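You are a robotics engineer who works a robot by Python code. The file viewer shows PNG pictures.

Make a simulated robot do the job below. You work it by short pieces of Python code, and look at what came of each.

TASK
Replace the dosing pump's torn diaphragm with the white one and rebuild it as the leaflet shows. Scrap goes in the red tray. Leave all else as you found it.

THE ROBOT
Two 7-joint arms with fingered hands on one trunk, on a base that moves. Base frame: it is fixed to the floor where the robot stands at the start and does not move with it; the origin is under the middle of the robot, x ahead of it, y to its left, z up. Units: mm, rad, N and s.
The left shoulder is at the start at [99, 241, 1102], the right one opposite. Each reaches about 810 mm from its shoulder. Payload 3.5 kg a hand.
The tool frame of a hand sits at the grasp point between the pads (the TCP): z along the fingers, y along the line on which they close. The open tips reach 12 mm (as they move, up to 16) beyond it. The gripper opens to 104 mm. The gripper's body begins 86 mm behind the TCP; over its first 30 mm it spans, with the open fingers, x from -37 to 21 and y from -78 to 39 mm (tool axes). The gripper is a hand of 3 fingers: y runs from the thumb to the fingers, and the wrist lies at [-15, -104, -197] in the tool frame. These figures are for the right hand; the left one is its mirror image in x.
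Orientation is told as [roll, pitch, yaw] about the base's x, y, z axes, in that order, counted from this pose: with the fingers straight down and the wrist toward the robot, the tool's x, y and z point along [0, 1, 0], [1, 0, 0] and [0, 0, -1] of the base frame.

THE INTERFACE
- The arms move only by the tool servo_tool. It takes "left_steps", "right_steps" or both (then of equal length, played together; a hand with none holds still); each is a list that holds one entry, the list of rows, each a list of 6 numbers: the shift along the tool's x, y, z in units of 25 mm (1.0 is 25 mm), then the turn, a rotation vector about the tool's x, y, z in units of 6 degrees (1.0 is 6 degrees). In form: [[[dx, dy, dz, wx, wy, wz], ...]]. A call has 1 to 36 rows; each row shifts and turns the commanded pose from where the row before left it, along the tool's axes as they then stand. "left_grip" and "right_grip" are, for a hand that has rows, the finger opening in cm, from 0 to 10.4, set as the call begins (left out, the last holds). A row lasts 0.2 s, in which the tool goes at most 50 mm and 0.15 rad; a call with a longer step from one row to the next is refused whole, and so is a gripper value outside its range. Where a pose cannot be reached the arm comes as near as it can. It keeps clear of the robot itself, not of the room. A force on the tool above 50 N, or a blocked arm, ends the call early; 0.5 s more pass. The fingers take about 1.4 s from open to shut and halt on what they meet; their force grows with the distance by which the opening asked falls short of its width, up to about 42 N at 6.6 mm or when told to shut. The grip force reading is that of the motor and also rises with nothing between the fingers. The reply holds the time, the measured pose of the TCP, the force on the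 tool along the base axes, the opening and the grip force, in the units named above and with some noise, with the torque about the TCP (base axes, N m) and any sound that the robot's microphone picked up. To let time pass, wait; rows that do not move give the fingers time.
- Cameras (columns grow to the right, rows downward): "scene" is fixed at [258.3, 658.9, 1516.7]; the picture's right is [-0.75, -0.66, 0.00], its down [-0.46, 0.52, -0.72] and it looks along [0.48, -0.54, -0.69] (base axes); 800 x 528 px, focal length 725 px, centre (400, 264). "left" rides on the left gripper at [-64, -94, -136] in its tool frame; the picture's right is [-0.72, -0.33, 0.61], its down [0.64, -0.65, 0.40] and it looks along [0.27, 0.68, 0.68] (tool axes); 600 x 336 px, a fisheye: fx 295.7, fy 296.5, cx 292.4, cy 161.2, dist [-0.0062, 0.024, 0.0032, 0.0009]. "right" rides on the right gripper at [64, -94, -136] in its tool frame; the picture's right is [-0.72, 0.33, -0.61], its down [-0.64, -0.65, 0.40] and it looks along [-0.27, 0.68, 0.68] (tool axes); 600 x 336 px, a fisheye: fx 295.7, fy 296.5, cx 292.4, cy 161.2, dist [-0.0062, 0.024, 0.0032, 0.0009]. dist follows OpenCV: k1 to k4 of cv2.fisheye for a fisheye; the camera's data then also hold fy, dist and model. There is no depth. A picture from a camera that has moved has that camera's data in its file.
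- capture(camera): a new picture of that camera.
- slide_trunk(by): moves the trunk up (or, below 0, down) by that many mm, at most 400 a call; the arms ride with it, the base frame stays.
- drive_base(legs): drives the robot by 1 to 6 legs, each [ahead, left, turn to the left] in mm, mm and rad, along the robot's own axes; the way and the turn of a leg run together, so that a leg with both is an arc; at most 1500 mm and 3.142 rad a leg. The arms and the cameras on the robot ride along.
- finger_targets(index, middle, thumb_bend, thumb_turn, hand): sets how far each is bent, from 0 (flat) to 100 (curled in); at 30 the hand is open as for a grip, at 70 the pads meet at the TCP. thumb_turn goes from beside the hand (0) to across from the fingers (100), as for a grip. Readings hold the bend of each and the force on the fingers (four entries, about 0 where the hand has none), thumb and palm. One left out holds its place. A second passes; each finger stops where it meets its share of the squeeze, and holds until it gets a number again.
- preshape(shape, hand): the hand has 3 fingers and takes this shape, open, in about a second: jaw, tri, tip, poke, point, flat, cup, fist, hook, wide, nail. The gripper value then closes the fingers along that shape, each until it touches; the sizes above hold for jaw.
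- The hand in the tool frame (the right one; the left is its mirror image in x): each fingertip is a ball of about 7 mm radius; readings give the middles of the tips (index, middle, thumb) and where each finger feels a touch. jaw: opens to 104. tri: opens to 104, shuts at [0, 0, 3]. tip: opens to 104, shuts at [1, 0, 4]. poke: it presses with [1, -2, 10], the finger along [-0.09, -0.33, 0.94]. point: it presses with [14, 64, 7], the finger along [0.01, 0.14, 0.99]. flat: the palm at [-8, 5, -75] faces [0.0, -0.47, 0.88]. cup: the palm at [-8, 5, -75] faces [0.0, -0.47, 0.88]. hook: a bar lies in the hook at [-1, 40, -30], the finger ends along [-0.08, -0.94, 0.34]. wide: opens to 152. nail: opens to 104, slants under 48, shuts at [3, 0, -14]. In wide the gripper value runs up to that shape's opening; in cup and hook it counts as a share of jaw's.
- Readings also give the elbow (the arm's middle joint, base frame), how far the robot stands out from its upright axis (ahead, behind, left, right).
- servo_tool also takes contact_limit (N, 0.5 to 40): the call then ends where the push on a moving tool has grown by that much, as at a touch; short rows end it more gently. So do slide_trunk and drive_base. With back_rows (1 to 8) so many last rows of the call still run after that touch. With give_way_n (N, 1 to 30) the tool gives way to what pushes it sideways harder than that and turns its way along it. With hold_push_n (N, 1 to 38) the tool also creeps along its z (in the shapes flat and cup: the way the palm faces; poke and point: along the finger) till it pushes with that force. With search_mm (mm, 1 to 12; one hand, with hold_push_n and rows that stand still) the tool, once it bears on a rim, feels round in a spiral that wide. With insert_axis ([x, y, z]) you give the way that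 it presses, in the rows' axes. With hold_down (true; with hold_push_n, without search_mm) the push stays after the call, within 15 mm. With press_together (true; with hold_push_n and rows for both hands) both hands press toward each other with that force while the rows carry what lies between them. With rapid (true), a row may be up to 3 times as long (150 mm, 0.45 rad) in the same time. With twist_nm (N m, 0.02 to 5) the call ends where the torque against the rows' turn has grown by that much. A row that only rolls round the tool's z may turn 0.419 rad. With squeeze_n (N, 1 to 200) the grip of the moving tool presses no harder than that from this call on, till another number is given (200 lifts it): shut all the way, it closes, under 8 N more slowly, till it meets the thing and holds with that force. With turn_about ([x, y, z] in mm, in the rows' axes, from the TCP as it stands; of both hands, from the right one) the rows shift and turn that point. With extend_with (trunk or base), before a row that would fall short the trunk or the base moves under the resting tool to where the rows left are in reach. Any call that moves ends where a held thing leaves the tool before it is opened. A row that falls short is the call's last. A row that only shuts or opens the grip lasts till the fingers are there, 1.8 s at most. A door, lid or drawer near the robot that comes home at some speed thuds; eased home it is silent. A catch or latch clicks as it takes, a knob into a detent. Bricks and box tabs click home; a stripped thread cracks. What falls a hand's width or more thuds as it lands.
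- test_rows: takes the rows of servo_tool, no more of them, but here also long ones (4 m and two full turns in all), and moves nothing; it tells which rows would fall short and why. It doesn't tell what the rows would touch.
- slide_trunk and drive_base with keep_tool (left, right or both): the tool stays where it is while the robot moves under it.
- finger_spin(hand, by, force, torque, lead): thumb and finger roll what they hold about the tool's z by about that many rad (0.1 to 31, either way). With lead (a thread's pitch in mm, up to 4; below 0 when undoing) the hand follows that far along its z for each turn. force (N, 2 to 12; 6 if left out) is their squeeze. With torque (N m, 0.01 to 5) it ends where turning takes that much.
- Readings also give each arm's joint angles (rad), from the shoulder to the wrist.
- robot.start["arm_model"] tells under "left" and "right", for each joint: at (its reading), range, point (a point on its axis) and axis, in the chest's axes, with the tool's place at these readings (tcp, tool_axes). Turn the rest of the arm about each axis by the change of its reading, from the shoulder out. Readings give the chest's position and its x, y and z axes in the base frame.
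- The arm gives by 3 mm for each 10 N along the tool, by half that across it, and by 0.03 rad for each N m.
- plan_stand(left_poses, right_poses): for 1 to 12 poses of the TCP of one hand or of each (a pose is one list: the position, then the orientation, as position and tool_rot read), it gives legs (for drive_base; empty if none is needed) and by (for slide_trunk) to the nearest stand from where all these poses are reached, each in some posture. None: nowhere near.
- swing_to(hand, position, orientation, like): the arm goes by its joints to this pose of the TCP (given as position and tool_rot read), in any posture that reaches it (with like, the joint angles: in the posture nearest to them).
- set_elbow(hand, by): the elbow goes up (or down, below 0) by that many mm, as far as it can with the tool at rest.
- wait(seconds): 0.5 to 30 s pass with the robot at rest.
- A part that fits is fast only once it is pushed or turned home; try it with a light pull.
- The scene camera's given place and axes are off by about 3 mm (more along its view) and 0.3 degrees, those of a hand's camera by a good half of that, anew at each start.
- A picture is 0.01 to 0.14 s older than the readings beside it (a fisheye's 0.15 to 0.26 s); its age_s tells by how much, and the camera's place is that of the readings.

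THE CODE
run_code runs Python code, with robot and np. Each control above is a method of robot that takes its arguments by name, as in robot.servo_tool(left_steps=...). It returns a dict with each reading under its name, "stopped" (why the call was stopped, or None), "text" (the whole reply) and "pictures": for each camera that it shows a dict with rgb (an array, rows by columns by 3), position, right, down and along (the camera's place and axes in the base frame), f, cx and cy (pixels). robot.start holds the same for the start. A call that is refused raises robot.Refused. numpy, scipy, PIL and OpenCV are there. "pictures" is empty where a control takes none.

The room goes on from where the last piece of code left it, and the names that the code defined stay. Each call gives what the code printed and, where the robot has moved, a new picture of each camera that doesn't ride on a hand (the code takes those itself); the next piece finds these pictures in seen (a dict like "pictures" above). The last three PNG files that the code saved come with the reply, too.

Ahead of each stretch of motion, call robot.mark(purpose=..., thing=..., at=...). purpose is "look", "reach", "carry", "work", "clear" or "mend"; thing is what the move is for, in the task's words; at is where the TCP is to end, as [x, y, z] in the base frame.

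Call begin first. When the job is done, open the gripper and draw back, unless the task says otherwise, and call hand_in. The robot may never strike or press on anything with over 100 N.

Request:
begin()

```text
The code runs in /workdir/runs/start0.
t: 0.0
left_position: [382.2, 411.5, 1054.7]
left_tool_rot: [-0.002, 0.001, 0.0]
left_wrist_force: [-0.5, 0.4, -1.0]
left_ft_torque: [0.0, 0.0, 0.0]
left_finger_gap: 103.5
left_finger_force: 0.0
left_shape: jaw
left_bend: [30.0, 30.0, 30.0, 97.0]
left_finger forces: [0.0, 0.0, 0.0, 0.0, 0.0, 0.0]
left_fingertips: [[-6.2, 58.0, 3.2], [10.9, 59.1, 3.9], [0.1, -59.2, 1.9]]
left_joint angles: [0.401, 1.279, 0.682, 2.272, 1.492, -1.887, 0.529]
left_elbow: [130.1, 537.6, 1036.1]
right_position: [465.7, 86.4, 1129.1]
right_tool_rot: [0.0, 0.001, -0.001]
right_wrist_force: [0.5, -0.1, 0.3]
right_ft_torque: [0.0, 0.0, -0.01]
right_finger_gap: 103.8
right_finger_force: 0.1
right_shape: jaw
right_bend: [30.0, 30.0, 30.0, 97.0]
right_finger forces: [0.0, 0.1, 0.1, 0.1, 0.0, 0.0]
right_fingertips: [[5.0, 57.0, 2.7], [-10.3, 59.3, 4.8], [0.3, -58.8, 2.0]]
right_joint angles: [2.217, -0.068, -1.244, 1.497, -1.831, 1.887, -1.655]
right_elbow: [368.9, -193.8, 1230.6]
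trunk travel left (down, up): [-200.0, 554.0]
robot x, y, heading: [-0.8, 1.7, -0.0]
stands out: [541.0, 240.0, 605.0, 297.0]
chest position: [79.9, -0.8, 1105.9]
chest axes: [[0.9752, 0.0, -0.2213], [0.0, 1.0, 0.0], [0.2213, 0.0, 0.9752]]
at 0 s; pictures: scene
```

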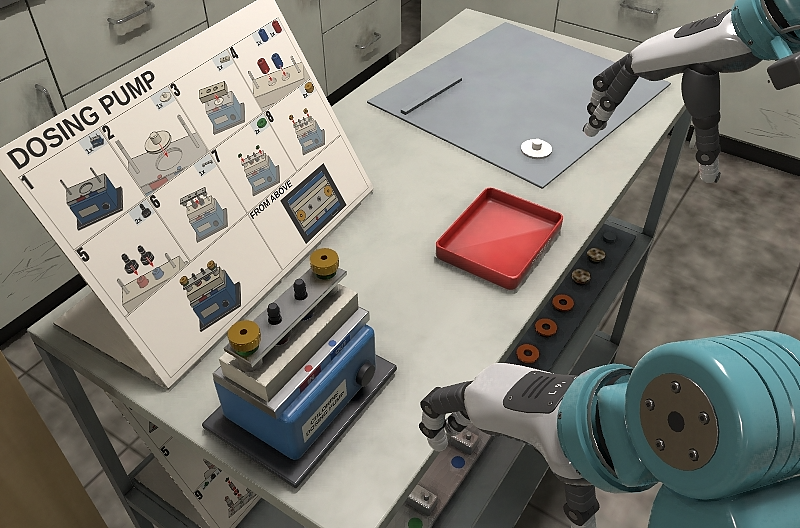

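```python
from PIL import Image
import cv2
print(robot.start.keys())
print(robot.start["arm_model"])
def save(p,name,scale=1,crop=None):
    im=Image.fromarray(p['rgb'])
    if crop: im=im.crop(crop)
    if scale!=1: im=im.resize((int(im.width*scale),int(im.height*scale)),Image.LANCZOS)
    im.save(name)
r=robot.capture(camera='scene'); S0=r['pictures']['scene']
print({k:v for k,v in S0.items() if k!='rgb'})
L0=robot.capture(camera='left')['pictures']['left']
R0=robot.capture(camera='right')['pictures']['right']
print({k:v for k,v in L0.items() if k!='rgb'})
save(S0,'s0.png',3,(0,0,400,400))
save(L0,'l0.png',2)
save(R0,'r0.png',2)
```

```text
dict_keys(['stopped', 'text', 't', 'left_position', 'left_tool_rot', 'left_wrist_force', 'left_ft_torque', 'left_finger_gap', 'left_finger_force', 'left_shape', 'left_bend', 'left_finger forces', 'left_fingertips', 'left_joint angles', 'left_elbow', 'right_position', 'right_tool_rot', 'right_wrist_force', 'right_ft_torque', 'right_finger_gap', 'right_finger_force', 'right_shape', 'right_bend', 'right_finger forces', 'right_fingertips', 'right_joint angles', 'right_elbow', 'trunk travel left (down, up)', 'robot x, y, heading', 'stands out', 'chest position', 'chest axes', 'pictures', 'arm_model'])
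{'left': {'at': [0.40055, 1.27898, 0.68277, 2.27242, 1.49278, -1.886, 0.52849], 'range': [[-1.15192, 2.96706], [-0.40143, 2.56563], [-2.56563, 2.56563], [0.03491, 2.51327], [-2.86234, 2.86234], [-2.00713, 2.00713], [-3.00197, 3.00197]], 'point': [[20.0, 173.5, 0.0], [20.0, 240.5, 0.0], [30.2, 327.2, -24.0], [67.6, 534.6, -55.2], [105.1, 516.3, 28.6], [160.6, 425.5, 185.1], [202.6, 425.5, 149.6]], 'axis': [[0.0, -1.0, 0.0], [0.9208, 0.0, 0.3899], [-0.1122, -0.9577, 0.265], [0.8707, -0.2232, -0.4382], [-0.2933, 0.4794, -0.8271], [-0.3257, -0.8635, -0.3851], [-0.7636, 0.0, 0.6457]], 'slides': [False, False, False, False, False, False, False], 'tcp': [306.1, 410.4, 15.9], 'tool_axes': [[0.0, 1.0, 0.0], [0.9752, -0.0001, 0.2212], [0.2212, 0.0, -0.9752]]}, 'right': {'at': [2.21587, -0.06824, -1.2439, 1.49714, -1.83137, 1.88635, -1.65475], 'range': [[-1.15192, 2.96706], [-0.40143, 2.56563], [-2.56563, 2.56563], [0.03491, 2.51327], [-2.86234, 2.86234], [-2.00713, 2.00713], [-3.00197, 3.00197]], 'point': [[20.0, -173.5, 0.0], [20.0, -240.5, 0.0], [92.1, -234.4, 54.3], [253.4, -192.8, 187.2], [260.3, -108.5, 227.2], [225.2, 70.8, 276.7], [267.2, 70.8, 241.1]], 'axis': [[0.0, -1.0, 0.0], [0.6012, 0.0, -0.7991], [0.7972, 0.0681, 0.5998], [-0.5519, -0.3204, 0.7699], [-0.1854, 0.9473, 0.2614], [-0.6434, 0.0841, -0.7609], [0.7636, 0.0, -0.6457]], 'slides': [False, False, False, False, False, False, False], 'tcp': [370.7, 85.9, 107.4], 'tool_axes': [[0.0002, 1.0, 0.0002], [0.9752, -0.0002, 0.2213], [0.2213, 0.0001, -0.9752]]}}
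{'position': array([ 258.3,  658.9, 1516.7]), 'right': array([-0.7486, -0.663 ,  0.    ]), 'down': array([-0.4588,  0.5181, -0.7219]), 'along': array([ 0.4786, -0.5404, -0.692 ]), 'f': 725.3, 'cx': 400.0, 'cy': 264.0, 'age_s': 0.033}
{'position': array([ 287.4,  344.8, 1189. ]), 'right': array([-0.3275, -0.7195, -0.6124]), 'down': array([-0.6519,  0.6412, -0.4047]), 'along': array([ 0.6839,  0.2667, -0.679 ]), 'f': 295.7, 'cx': 292.4, 'cy': 161.2, 'fy': 296.5, 'dist': array([-0.0062,  0.024 ,  0.0032,  0.0009]), 'model': 'fisheye', 'age_s': 0.229}
at 0 s; pictures: s0.png, l0.png, r0.png
```

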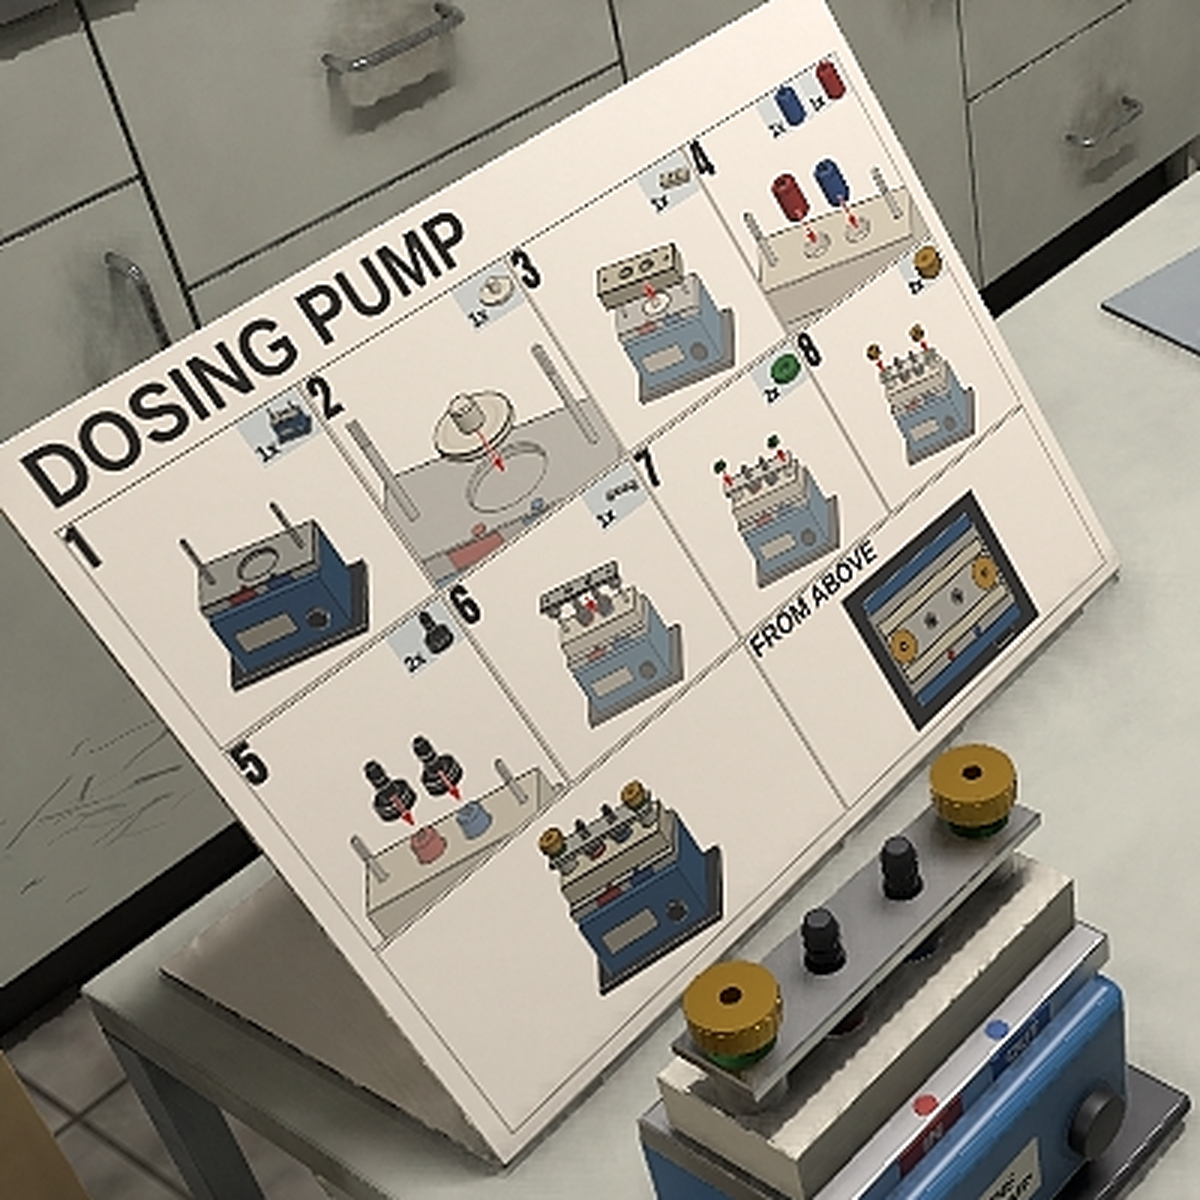

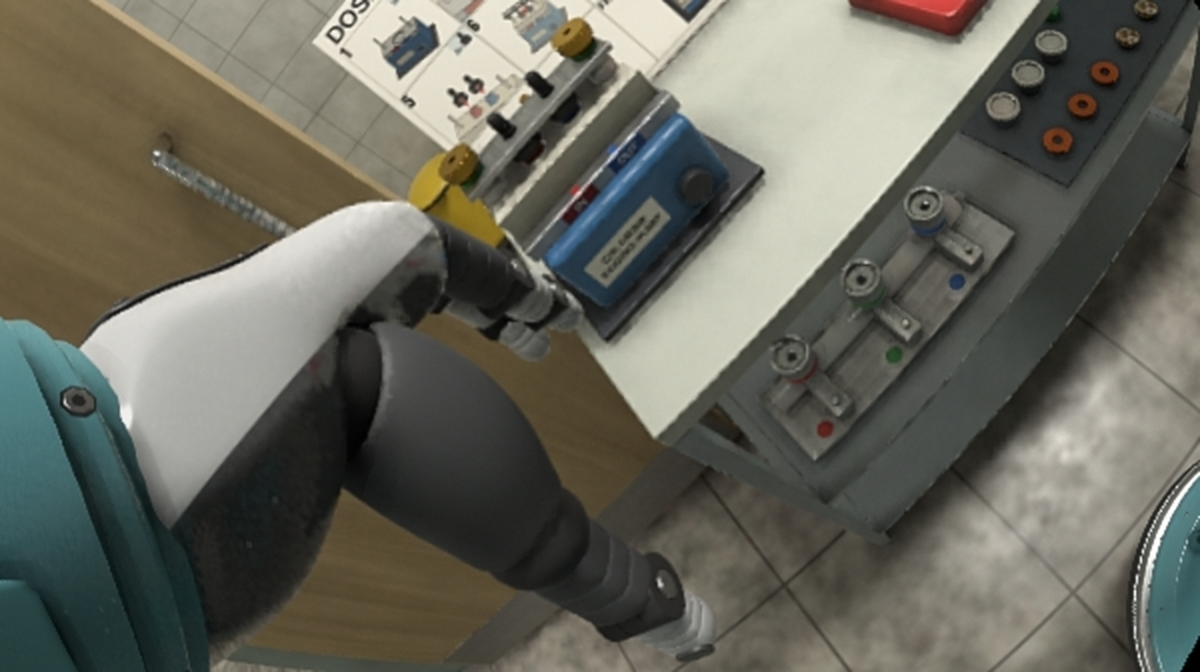

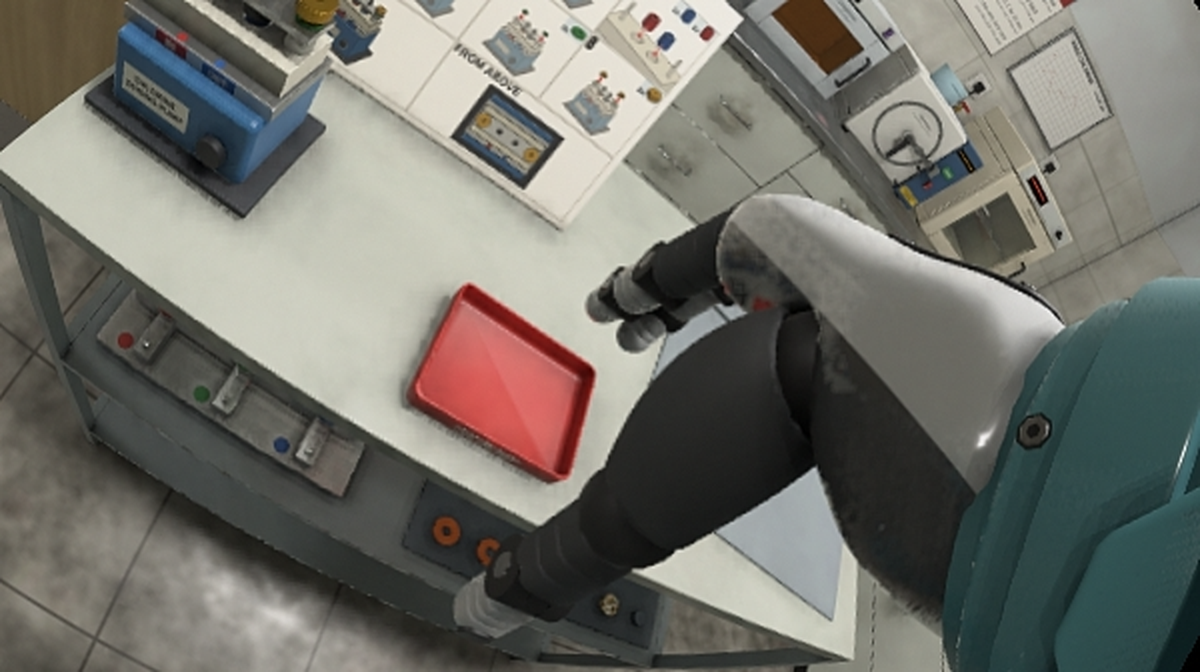

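```python
def cap(cam,n=1):
    ps=[robot.capture(camera=cam)['pictures'][cam] for _ in range(n)]
    p=dict(ps[-1]); p['rgb']=np.mean([q['rgb'].astype(float) for q in ps],0).round().astype(np.uint8)
    for k in ['position','right','down','along']:
        p[k]=np.mean([q[k] for q in ps],0)
    return p
def ray(p,u,v):
    if p.get('model')=='fisheye':
        K=np.array([[p['f'],0,p['cx']],[0,p['fy'],p['cy']],[0,0,1.]])
        x,y=cv2.fisheye.undistortPoints(np.array([[[u,v]]],float),K,np.array(p['dist'],float))[0,0]
    else:
        x=(u-p['cx'])/p['f']; y=(v-p['cy'])/p['f']
    d=x*np.array(p['right'])+y*np.array(p['down'])+np.array(p['along'])
    return np.array(p['position'],float),d/np.linalg.norm(d)
def onz(p,u,v,z):
    o,d=ray(p,u,v); return o+d*(z-o[2])/d[2]
def proj(p,X):
    X=np.atleast_2d(np.array(X,float))-p['position']
    c=np.stack([X@p['right'],X@p['down'],X@p['along']],1)
    if p.get('model')=='fisheye':
        r=np.hypot(c[:,0],c[:,1]); th=np.arctan2(r,c[:,2]); k=p['dist']
        td=th*(1+k[0]*th**2+k[1]*th**4+k[2]*th**6+k[3]*th**8)
        s=td/np.maximum(r,1e-9)
        return np.stack([p['cx']+p['f']*c[:,0]*s,p['cy']+p['fy']*c[:,1]*s],1)
    return np.stack([p['cx']+p['f']*c[:,0]/c[:,2],p['cy']+p['f']*c[:,1]/c[:,2]],1)
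def tri(*obs):
    A=np.zeros((3,3));b=np.zeros(3);rs=[]
    for p,u,v in obs:
        o,d=ray(p,u,v); M=np.eye(3)-np.outer(d,d); A+=M;b+=M@o; rs.append((o,M))
    X=np.linalg.solve(A,b)
    return X.round(1),[round(float(np.linalg.norm(M@(X-o))),1) for o,M in rs]
from PIL import ImageDraw
def zoom(p,name,crop,scale,step=10,pts=None,gamma=1.0):
    a=p['rgb']
    if gamma!=1: a=(255*(a/255.)**gamma).astype(np.uint8)
    im=Image.fromarray(a).crop(crop); im=im.resize((int(im.width*scale),int(im.height*scale)),Image.BICUBIC)
    d=ImageDraw.Draw(im)
    if step:
        for u in range((crop[0]//step+1)*step,crop[2],step):
            x=(u+0.5-crop[0])*scale; d.line([(x,0),(x,8)],fill=(255,0,255)); d.text((x+2,8),str(u),fill=(255,0,255))
        for v in range((crop[1]//step+1)*step,crop[3],step):
            y=(v+0.5-crop[1])*scale; d.line([(0,y),(8,y)],fill=(255,0,255)); d.text((10,y-5),str(v),fill=(255,0,255))
    if pts is not None:
        for u,v in pts:
            x=(u+0.5-crop[0])*scale;y=(v+0.5-crop[1])*scale
            d.ellipse([x-1.5,y-1.5,x+1.5,y+1.5],fill=(0,255,255))
    im.save(name)
S0=cap('scene',8);L0=cap('left',6);R0=cap('right',6)
zoom(S0,'a.png',(190,230,410,500),5)
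zoom(S0,'b.png',(350,0,700,300),3.5,20)
zoom(L0,'c.png',(190,0,400,180),6)
```

```text
at 0 s; pictures: a.png, b.png, c.png
```

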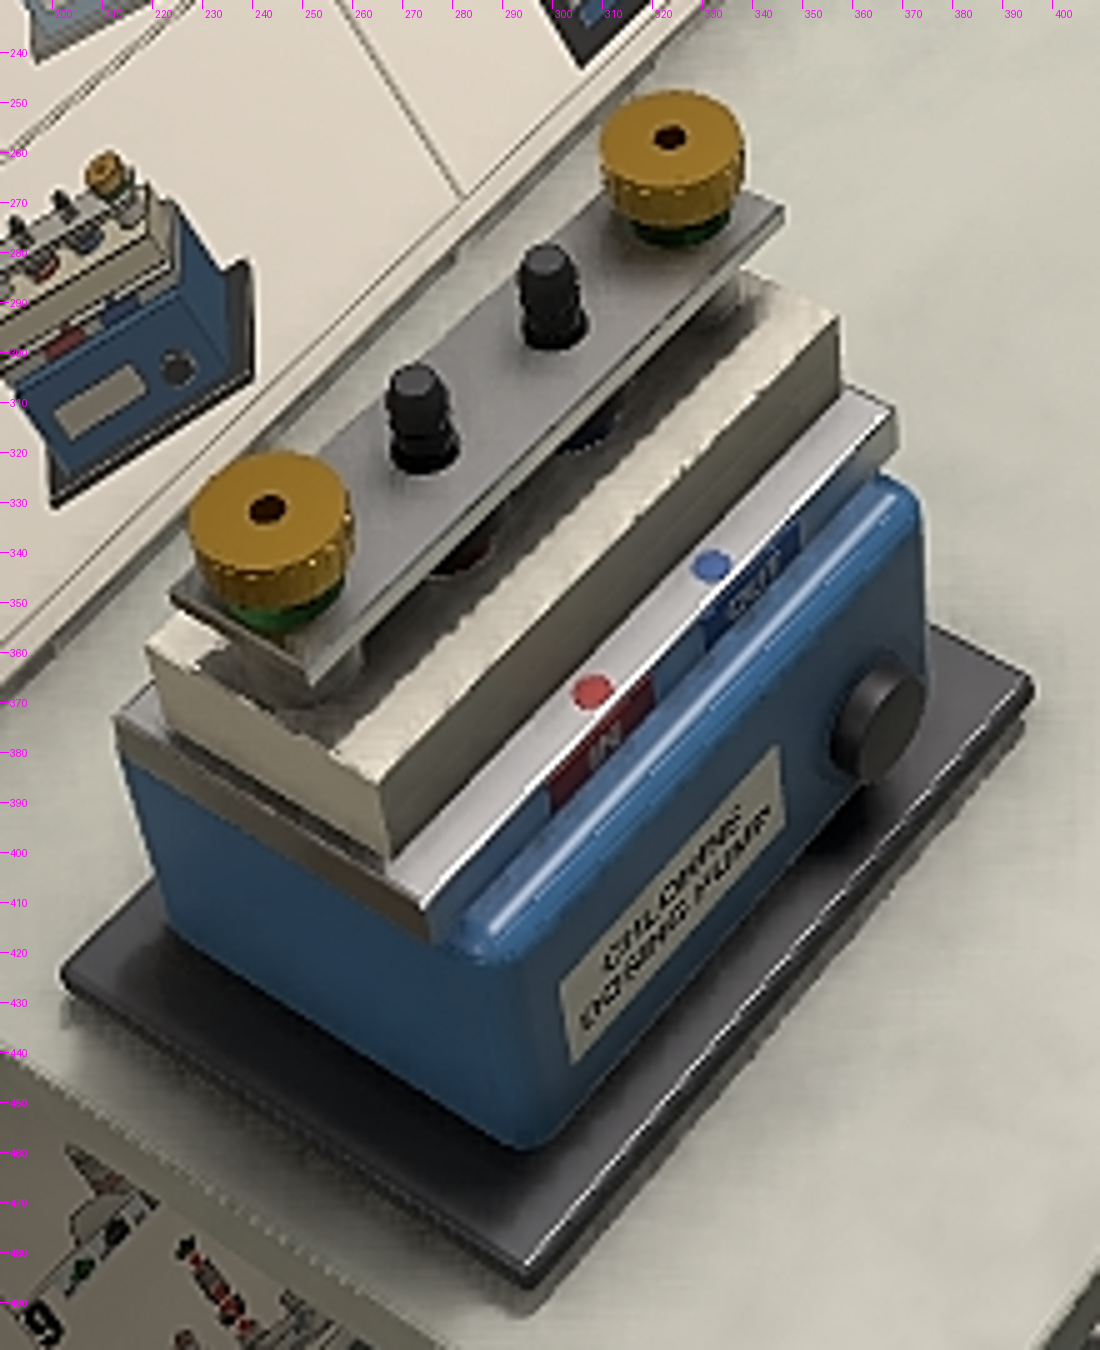

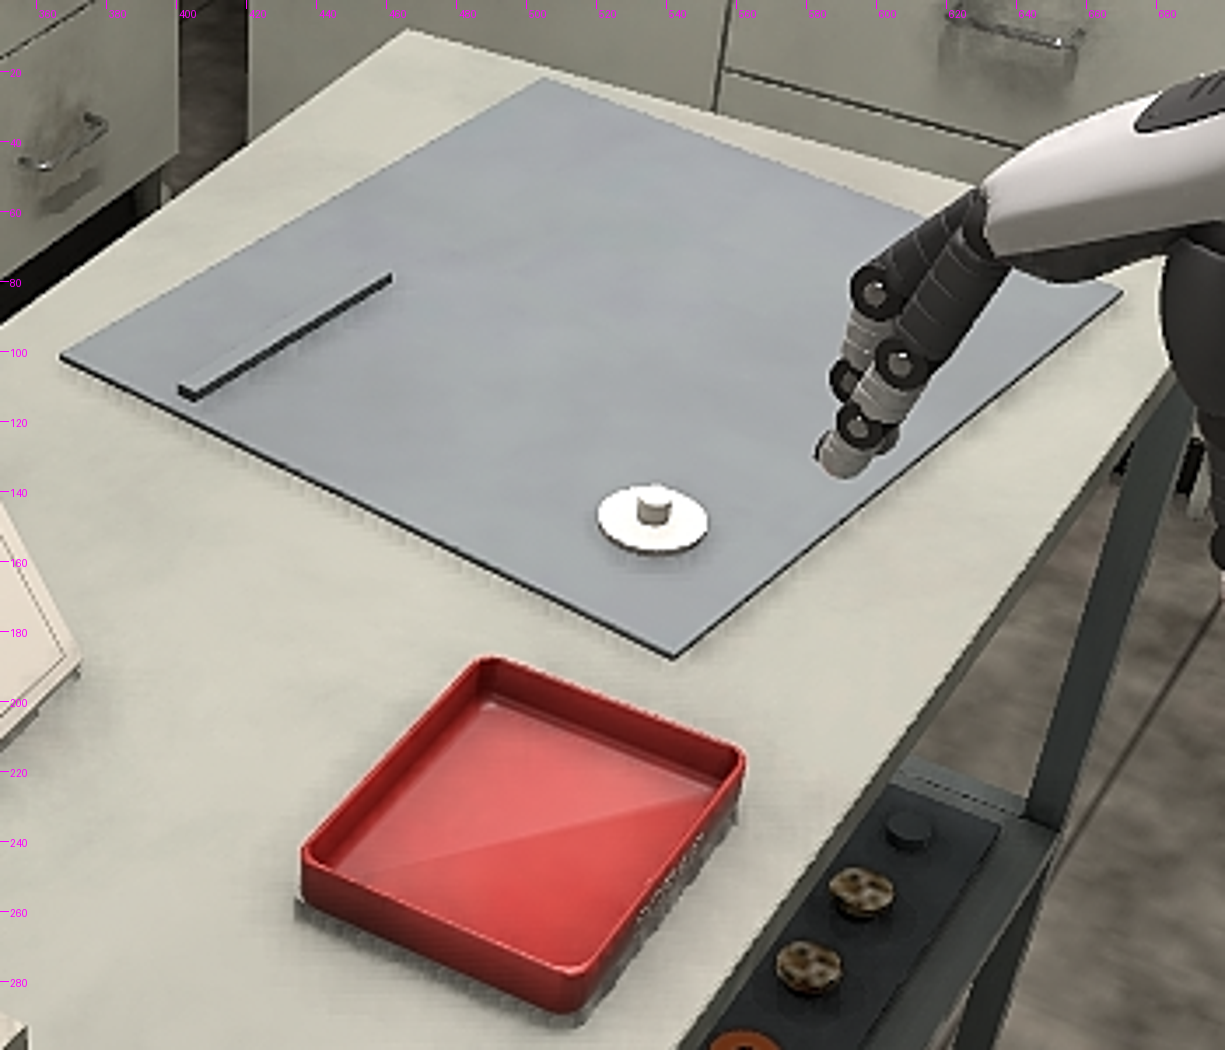

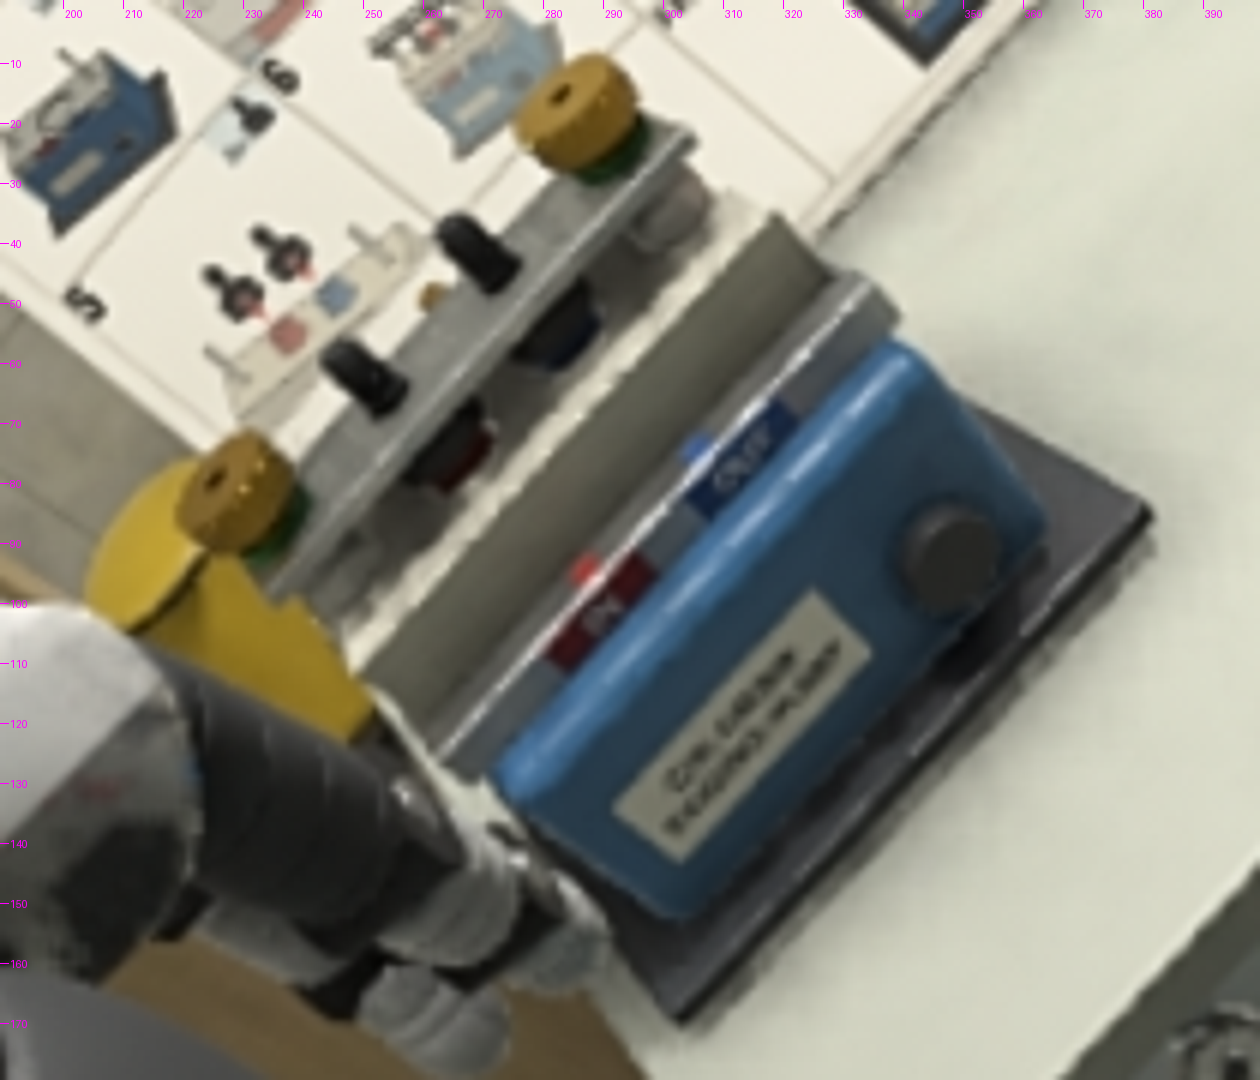

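```python
def zc(crop,scale,x,y): return (crop[0]+x/scale-0.5, crop[1]+y/scale-0.5)
A=lambda x,y:(S0,*zc((190,230),5,x,y)); C=lambda x,y:(L0,*zc((190,0),6,x,y))
print('nutL',tri(A(267,509),C(213,479)))
print('nutR',tri(A(670,137),C(560,96)))
print('nozL',tri(A(414,378),C(337,351)))
print('nozR',tri(A(547,256),C(453,227)))
print('reddot',tri(A(593,692),C(586,572)))
print('bluedot',tri(A(712,565),C(697,449)))
print('base FL',tri(A(527,1272),C(680,1014)))
print('base FR',tri(A(1032,680),C(1148,502)))
print('headtop FR',tri(A(838,316),C(774,212)))
print('headtop FL',tri(A(379,783),C(352,677)))
print('bar FR',tri(A(783,207),C(693,130)))
print('plate FR',tri(A(893,410),C(868,277)))
print('plate FL',tri(A(425,905),C(437,757)))
src=np.float32([[0,147],[272,-8],[373,192],[168,389]])
src=np.float32([[19,177],[278,18],[368,188],[165,380]])
H=cv2.getPerspectiveTransform(src,np.float32([[20,20],[1580,20],[1580,1100],[20,1100]]))
Image.fromarray(cv2.warpPerspective(S0['rgb'],H,(1600,1120),flags=cv2.INTER_CUBIC)).save('a.png')
zoom(R0,'b.png',(30,0,380,250),4,20)
```

```text
nutL (array([ 637.3,  438. , 1035.7]), [0.0, 0.0])
nutR (array([ 652. ,  326.2, 1035.9]), [1.0, 1.0])
nozL (array([ 643.1,  399.5, 1033.4]), [0.6, 0.6])
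nozR (array([ 647.9,  362.6, 1033.1]), [1.2, 1.2])
reddot (array([607.8, 395.8, 969. ]), [0.1, 0.1])
bluedot (array([612.6, 359.5, 969.6]), [0.4, 0.4])
base FL (array([572.8, 457.2, 878.9]), [0.8, 0.8])
base FR (array([591.7, 289.3, 885.3]), [0.1, 0.1])
headtop FR (array([623.6, 311.3, 994.2]), [0.8, 0.8])
headtop FL (array([606.2, 446.4, 993.1]), [0.0, 0.0])
bar FR (array([ 637.9,  311.1, 1014.9]), [1.1, 1.1])
plate FR (array([613.8, 306.5, 971.1]), [0.2, 0.2])
plate FL (array([597.1, 447.8, 967.5]), [0.9, 0.9])
at 0 s; pictures: a.png, b.png
```

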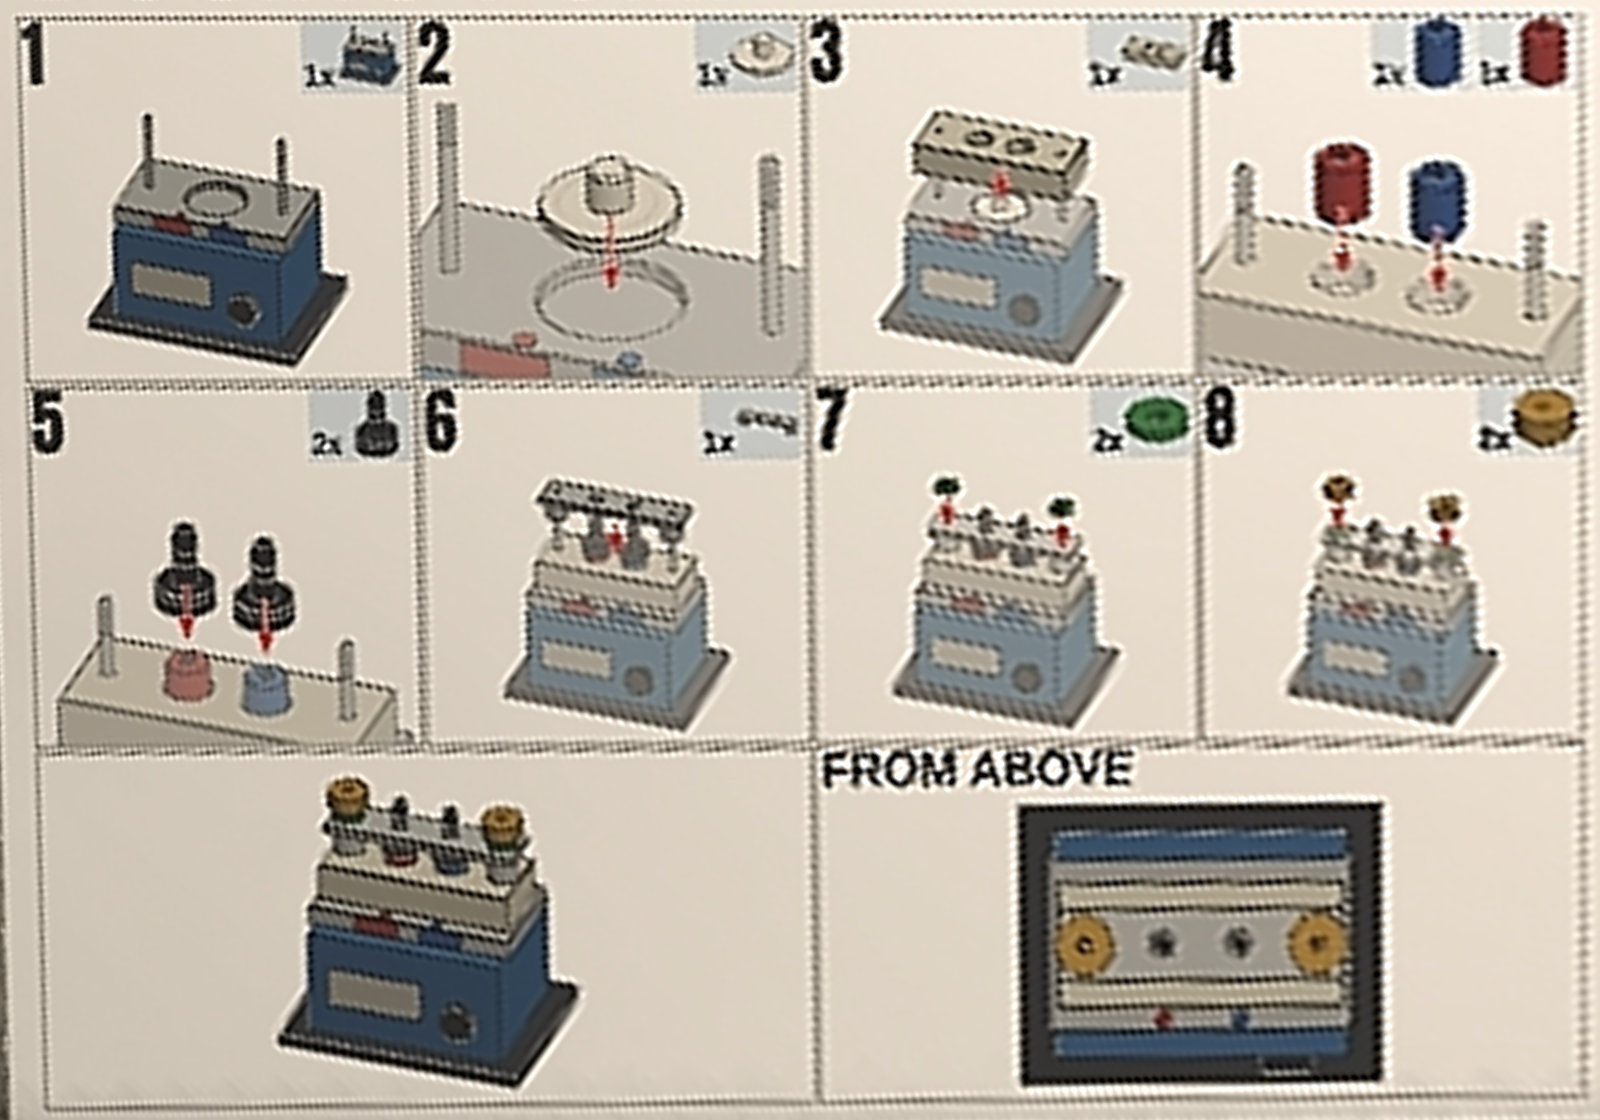

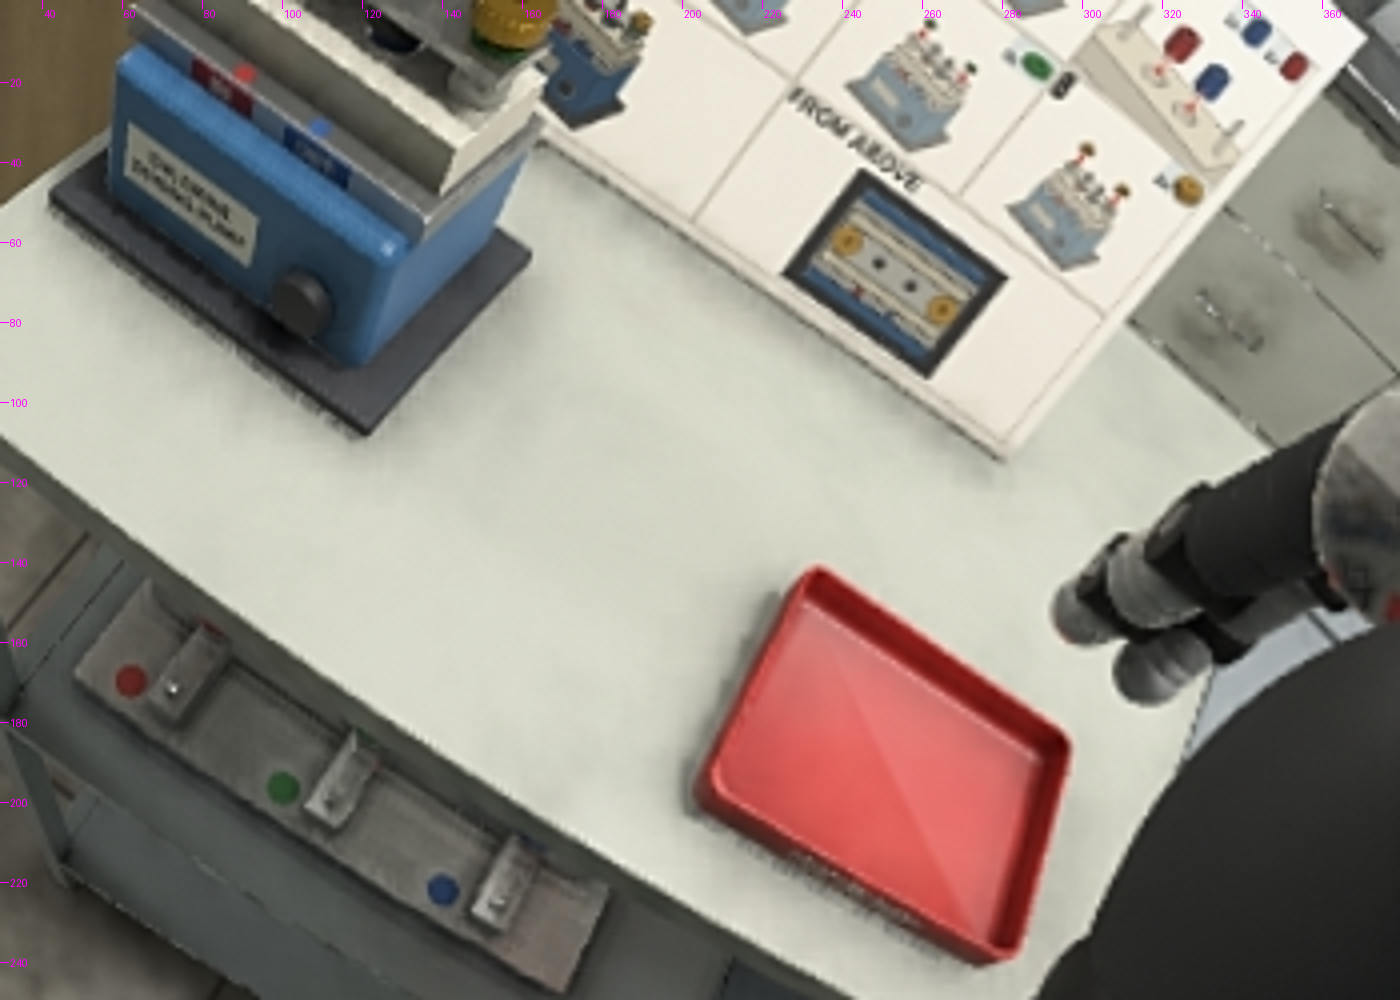

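```python
B=lambda x,y:(S0,*zc((350,0),3.5,x,y)); Rr=lambda x,y:(R0,*zc((30,0),4,x,y))
print('base FR',tri(A(1032,680),C(1148,502),Rr(366,424)))
print('base FL',tri(A(527,1272),C(680,1014),Rr(51,195)))
print('reddot',tri(A(593,692),C(586,572),Rr(245,73)))
print('bluedot',tri(A(712,565),C(697,449),Rr(319,127)))
print('headtop FR',tri(A(838,316),C(774,212),Rr(455,152)))
print('tray back-left top',tri(B(305,853),Rr(818,571)))
print('tray back-right top',tri(B(488,660),Rr(1066,742)))
print('tray fr top',tri(B(741,757),Rr(1010,953)))
print('tray fl top',tri(B(573,972),Rr(712,778)))
print('leaflet corner',tri(B(80,665),Rr(1003,455)))
print('mat fr',tri(B(1122,292),(R0,834/2,619/2)))
print('table FL',tri((L0,660/2,437/2),(R0,0,155/2)))
for z in (872,):
  for n,q in dict(matFL=B(674,655),matBL=B(60,355),matBR=B(545,77),matFR=B(1122,292),dia=B(654,518),ridge1=B(193,402),ridge2=B(392,281),ridge3=B(179,393),tBR=B(408,30),tBL=(S0,28,330),tF1=B(680,1045),tF2=B(1170,370),lf1=(S0,168,389),lf2=B(80,670),tL=(S0,190,437),tL2=(S0,277,499)).items():
    print(n,onz(*q,z).round(0))
```

```text
base FR (array([600.9, 284.8, 876.9]), [4.5, 2.8, 4.9])
base FL (array([579.7, 456.2, 871.9]), [4.0, 3.2, 4.3])
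reddot (array([616.8, 393.1, 962.3]), [4.2, 4.2, 4.8])
bluedot (array([621.5, 356.1, 962.9]), [3.9, 4.0, 4.3])
headtop FR (array([633.5, 306.2, 986.9]), [3.8, 4.6, 4.0])
tray back-left top (array([681.9, 111.4, 894.5]), [2.5, 2.5])
tray back-right top (array([694.7, -17.7, 901.5]), [2.0, 2.0])
tray fr top (array([588.9, -31.6, 903.5]), [3.9, 3.9])
tray fl top (array([573.5,  99. , 896.8]), [4.0, 4.0])
leaflet corner (array([832.8,  70.7, 880.2]), [2.7, 2.7])
mat fr (array([ 610.5, -367.2,  944.6]), [0.7, 0.7])
table FL (array([508.4, 474.2, 835.6]), [4.4, 4.4])
matFL [ 658. -102.  872.]
matBL [1008. -103.  872.]
matBR [1007. -500.  872.]
matFR [ 654. -496.  872.]
dia [ 719. -179.  872.]
ridge1 [ 933. -115.  872.]
ridge2 [ 932. -264.  872.]
ridge3 [ 943. -116.  872.]
tBR [1102. -496.  872.]
tBL [957. 529. 872.]
tF1 [532.  84. 872.]
tF2 [ 604. -444.  872.]
lf1 [763. 470. 872.]
lf2 [834.  68. 872.]
tL [695. 491. 872.]
tL2 [576. 478. 872.]
at 0 s; pictures: none, as the robot has not moved
```

```python
yw=0.131
base=[[637,438,1080,0,0,yw],[652,326,1080,0,0,yw],[645,382,965,0,0,yw],[600,200,875,0,0,yw],[760,200,875,0,0,yw],[635,40,890,0,0,0]]
def ps(**k):
    try:
        r=robot.plan_stand(**k); print(r['text'] if isinstance(r,dict) and 'text' in r else r)
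    except Exception as e: print('ERR',e)
ps(left_poses=base)
ps(left_poses=base+[[719,-179,880,0,0,-0.7]])
ps(left_poses=base+[[719,-179,880,0,0,-0.3]])
ps(left_poses=base[:5],right_poses=[[645,382,965,0,0,0.6],[645,382,1060,0,0,0.6],[635,40,890,0,0,0.3],[719,-179,880,0,0,0.0]])
print('cabinet', onz(L0,700/2,465/2,0).round(),onz(L0,470/2,650/2,0).round(), onz(L0,880/2,540/2,0).round())
for z in (800,900,1000): print(z,onz(S0,0,352,z).round(),onz(S0,88,522,z).round(),onz(L0,50/2,0,z).round(),onz(L0,400/2,200/2,z).round())
print('base rim',[onz(L0,u/2,v/2,300).round() for u,v in [(1195,465),(1135,570),(1130,650)]])
```

```text
legs: [[75.0, 0.0, 0.0]]
by: 0.0
legs: [[150.0, -75.0, 0.0]]
by: 0.0
legs: [[150.0, -75.0, 0.0]]
by: 0.0
legs: [[225.0, 150.0, 0.0]]
by: 100.0
cabinet [888. 715.   0.] [ 807. 1576.    0.] [506. 468.   0.]
800 [1027.  556.  800.] [740. 605. 800.] [-944. -190.  800.] [1217.  707.  800.]
900 [919. 570. 900.] [673. 613. 900.] [-627.  -53.  900.] [978. 614. 900.]
1000 [ 812.  585. 1000.] [ 605.  620. 1000.] [-311.   85. 1000.] [ 739.  521. 1000.]
base rim [array([240.,  23., 300.]), array([192., 175., 300.]), array([114., 240., 300.])]
at 0 s; pictures: scene
```

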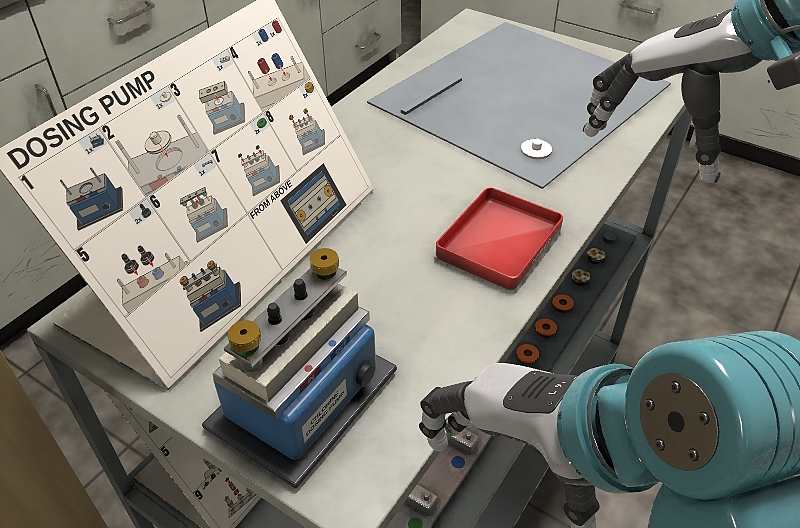

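```python
from scipy.spatial.transform import Rotation as Rot
from scipy.optimize import least_squares
AM=robot.start['arm_model']
R00=np.array([[0,1,0],[1,0,0],[0,0,-1.]]).T
def Rof(rpy): return Rot.from_euler('xyz',rpy).as_matrix()@R00
def rpyof(R): return Rot.from_matrix(R@R00.T).as_euler('xyz')
def fk(h,q,cp,cR):
    m=AM[h]; R=np.eye(3);t=np.zeros(3);pts=[]
    for i in range(7):
        a=np.array(m['axis'][i]);a=a/np.linalg.norm(a);p=np.array(m['point'][i])
        pts.append(cp+cR@(R@p+t))
        Ri=Rot.from_rotvec(a*(q[i]-m['at'][i])).as_matrix()
        t=t+R@(p-Ri@p);R=R@Ri
    return cp+cR@(R@np.array(m['tcp'])+t), cR@R@np.array(m['tool_axes']).T, pts
cp0=np.array(robot.start['chest position']);cR0=np.array(robot.start['chest axes']).T
print(fk('left',AM['left']['at'],cp0,cR0))
def ik(h,P,rpy,cp,cR,q0=None):
    rg=np.array(AM[h]['range']);q0=np.array(AM[h]['at'] if q0 is None else q0);Rt=Rof(rpy)
    mid=rg.mean(1);half=(rg[:,1]-rg[:,0])/2
    def f(q):
        p,R,_=fk(h,q,cp,cR)
        return np.r_[(p-P),200*Rot.from_matrix(R@Rt.T).as_rotvec(),0.5*((q-mid)/half)**4]
    s=least_squares(f,np.clip(q0,rg[:,0]+1e-3,rg[:,1]-1e-3),bounds=(rg[:,0],rg[:,1]))
    q=s.x; return q,np.linalg.norm(s.fun[:6]),np.minimum(q-rg[:,0],rg[:,1]-q)
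T=[[637,438,1080,0,0,yw],[652,326,1030,0,0,yw],[645,382,965,0,0,yw],[590,200,875,0,0,yw],[760,200,875,0,0,yw],[635,40,900,0,0,-0.3],[719,-179,880,0,0,-0.7]]
np.set_printoptions(precision=2,suppress=True,linewidth=160)
for d in [(100,0,0),(150,-75,0),(150,-75,60),(175,-100,100),(200,-75,100)]:
    print(d)
    for t in T:
        q,e,mg=ik('left',np.array(t[:3],float),t[3:],cp0+d,cR0)
        print('  ',t[:3],'err %.1f'%e,q,'minmargin %.2f j%d'%(mg.min(),mg.argmin()+1),'elbow',fk('left',q,cp0+d,cR0)[2][3].round())
```

```text
(array([ 381.92739,  409.6    , 1053.66575]), array([[ 0.000000e+00,  9.999666e-01, -9.752000e-05],
       [ 1.000000e+00, -1.000000e-04,  0.000000e+00],
       [ 0.000000e+00, -9.752000e-05, -9.999666e-01]]), [array([  99.404,  172.7  , 1101.474]), array([  99.404,  239.7  , 1101.474]), array([ 104.03984,  326.4    , 1075.81194]), array([ 133.60776,  533.8    , 1037.10908]), array([ 188.7227 ,  515.5    , 1110.53209]), array([ 277.47975,  424.7    , 1250.86874]), array([ 310.582  ,  424.7    , 1206.95454])])
(100, 0, 0)
   [637, 438, 1080] err 0.0 [-0.15  1.96  0.65  1.7   1.66 -1.19  0.53] minmargin 0.60 j2 elbow [ 268.  512. 1215.]
   [652, 326, 1030] err 0.0 [ 2.08  1.14 -1.5   1.92  1.29 -1.44  0.91] minmargin 0.56 j6 elbow [ 344.  502. 1147.]
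   [645, 382, 965] err 0.0 [ 1.78  1.31 -1.35  1.95  1.19 -1.3   0.79] minmargin 0.57 j4 elbow [ 304.  524. 1106.]
   [590, 200, 875] err 0.0 [ 1.79  0.94 -1.68  2.3   0.84 -1.46  1.56] minmargin 0.21 j4 elbow [ 400.  467. 1097.]
   [760, 200, 875] err 0.0 [ 1.67  0.65 -1.48  1.53  0.9  -1.26  1.1 ] minmargin 0.75 j6 elbow [ 456.  398. 1071.]
   [635, 40, 900] err 0.0 [ 1.81  0.5  -1.6   1.95  0.97 -1.3   1.25] minmargin 0.56 j4 elbow [ 478.  358. 1105.]
   [719, -179, 880] err 0.0 [ 1.72 -0.31 -1.51  0.71  1.23 -0.96  0.39] minmargin 0.09 j2 elbow [ 477.  121. 1081.]
(150, -75, 0)
   [637, 438, 1080] err 0.0 [ 0.37  1.86  0.16  1.68  1.72 -1.22  0.29] minmargin 0.71 j2 elbow [ 265.  453. 1194.]
   [652, 326, 1030] err 0.0 [ 1.97  1.41 -1.32  2.    1.35 -1.45  0.71] minmargin 0.51 j4 elbow [ 323.  458. 1122.]
   [645, 382, 965] err 0.0 [ 1.11  1.57 -0.68  1.97  1.31 -1.21  0.57] minmargin 0.54 j4 elbow [ 278.  466. 1107.]
   [590, 200, 875] err 0.0 [ 1.56  1.31 -1.46  2.5   0.82 -1.4   1.38] minmargin 0.02 j4 elbow [ 354.  448. 1081.]
   [760, 200, 875] err 0.0 [ 1.61  0.94 -1.43  1.79  0.91 -1.25  1.06] minmargin 0.72 j4 elbow [ 449.  391. 1069.]
   [635, 40, 900] err 0.0 [ 1.79  0.79 -1.58  2.26  0.95 -1.32  1.25] minmargin 0.26 j4 elbow [ 482.  359. 1101.]
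   [719, -179, 880] err 0.0 [ 1.66  0.08 -1.47  1.41  1.03 -1.11  0.69] minmargin 0.49 j2 elbow [ 550.  161. 1064.]
(150, -75, 60)
   [637, 438, 1080] err 0.0 [ 0.07  1.56  0.56  1.78  1.43 -1.35  0.33] minmargin 0.65 j6 elbow [ 275.  467. 1168.]
   [652, 326, 1030] err 0.0 [ 1.68  1.46 -1.22  2.07  1.24 -1.31  0.76] minmargin 0.44 j4 elbow [ 309.  462. 1165.]
   [645, 382, 965] err 0.0 [-0.01  1.5   0.29  2.    1.18 -1.1   0.61] minmargin 0.52 j4 elbow [ 273.  466. 1142.]
   [590, 200, 875] err 0.0 [ 1.23  1.27 -1.35  2.44  0.58 -1.34  1.4 ] minmargin 0.07 j4 elbow [ 350.  445. 1105.]
   [760, 200, 875] err 0.0 [ 1.41  0.91 -1.34  1.75  0.77 -1.18  1.07] minmargin 0.76 j4 elbow [ 444.  385. 1089.]
   [635, 40, 900] err 0.0 [ 1.55  0.79 -1.54  2.23  0.74 -1.31  1.23] minmargin 0.28 j4 elbow [ 476.  358. 1106.]
   [719, -179, 880] err 0.0 [ 1.5   0.07 -1.45  1.36  0.89 -1.07  0.66] minmargin 0.47 j2 elbow [ 540.  158. 1078.]
(175, -100, 100)
   [637, 438, 1080] err 0.0 [-0.24  1.39  0.88  1.82  1.35 -1.37  0.23] minmargin 0.64 j6 elbow [ 276.  440. 1163.]
   [652, 326, 1030] err 0.0 [-0.09  1.49  0.46  2.13  1.18 -1.23  0.7 ] minmargin 0.38 j4 elbow [ 295.  441. 1181.]
   [645, 382, 965] err 0.0 [-0.19  1.27  0.49  2.    1.08 -1.15  0.44] minmargin 0.51 j4 elbow [ 267.  432. 1121.]
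   [590, 200, 875] err 0.0 [ 0.81  1.36 -1.11  2.44  0.42 -1.22  1.39] minmargin 0.07 j4 elbow [ 334.  429. 1135.]
   [760, 200, 875] err 0.0 [ 1.21  0.98 -1.24  1.8   0.68 -1.12  1.06] minmargin 0.71 j4 elbow [ 438.  376. 1105.]
   [635, 40, 900] err 0.0 [ 1.32  0.88 -1.46  2.3   0.59 -1.3   1.18] minmargin 0.21 j4 elbow [ 466.  355. 1107.]
   [719, -179, 880] err 0.0 [ 1.36  0.17 -1.42  1.51  0.74 -1.09  0.7 ] minmargin 0.57 j2 elbow [ 550.  162. 1079.]
(200, -75, 100)
   [637, 438, 1080] err 0.0 [-0.34  1.31  1.02  1.98  1.33 -1.44  0.3 ] minmargin 0.54 j4 elbow [ 284.  463. 1149.]
   [652, 326, 1030] err 0.0 [-0.2   1.43  0.59  2.27  1.14 -1.31  0.78] minmargin 0.24 j4 elbow [ 311.  466. 1168.]
   [645, 382, 965] err 0.0 [-0.27  1.19  0.59  2.15  1.02 -1.23  0.5 ] minmargin 0.36 j4 elbow [ 274.  451. 1104.]
   [590, 200, 875] err 5.5 [ 1.85  1.26 -2.29  2.51  0.34 -1.21  1.75] minmargin 0.00 j4 elbow [ 414.  445. 1190.]
   [760, 200, 875] err 0.0 [ 1.23  0.99 -1.3   1.92  0.62 -1.18  1.18] minmargin 0.59 j4 elbow [ 463.  402. 1107.]
   [635, 40, 900] err 0.0 [ 1.38  0.81 -1.56  2.37  0.54 -1.38  1.32] minmargin 0.15 j4 elbow [ 509.  363. 1109.]
   [719, -179, 880] err 0.0 [ 1.37  0.11 -1.47  1.55  0.7  -1.13  0.8 ] minmargin 0.51 j2 elbow [ 576.  170. 1079.]
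at 0 s; pictures: none, as the robot has not moved
```

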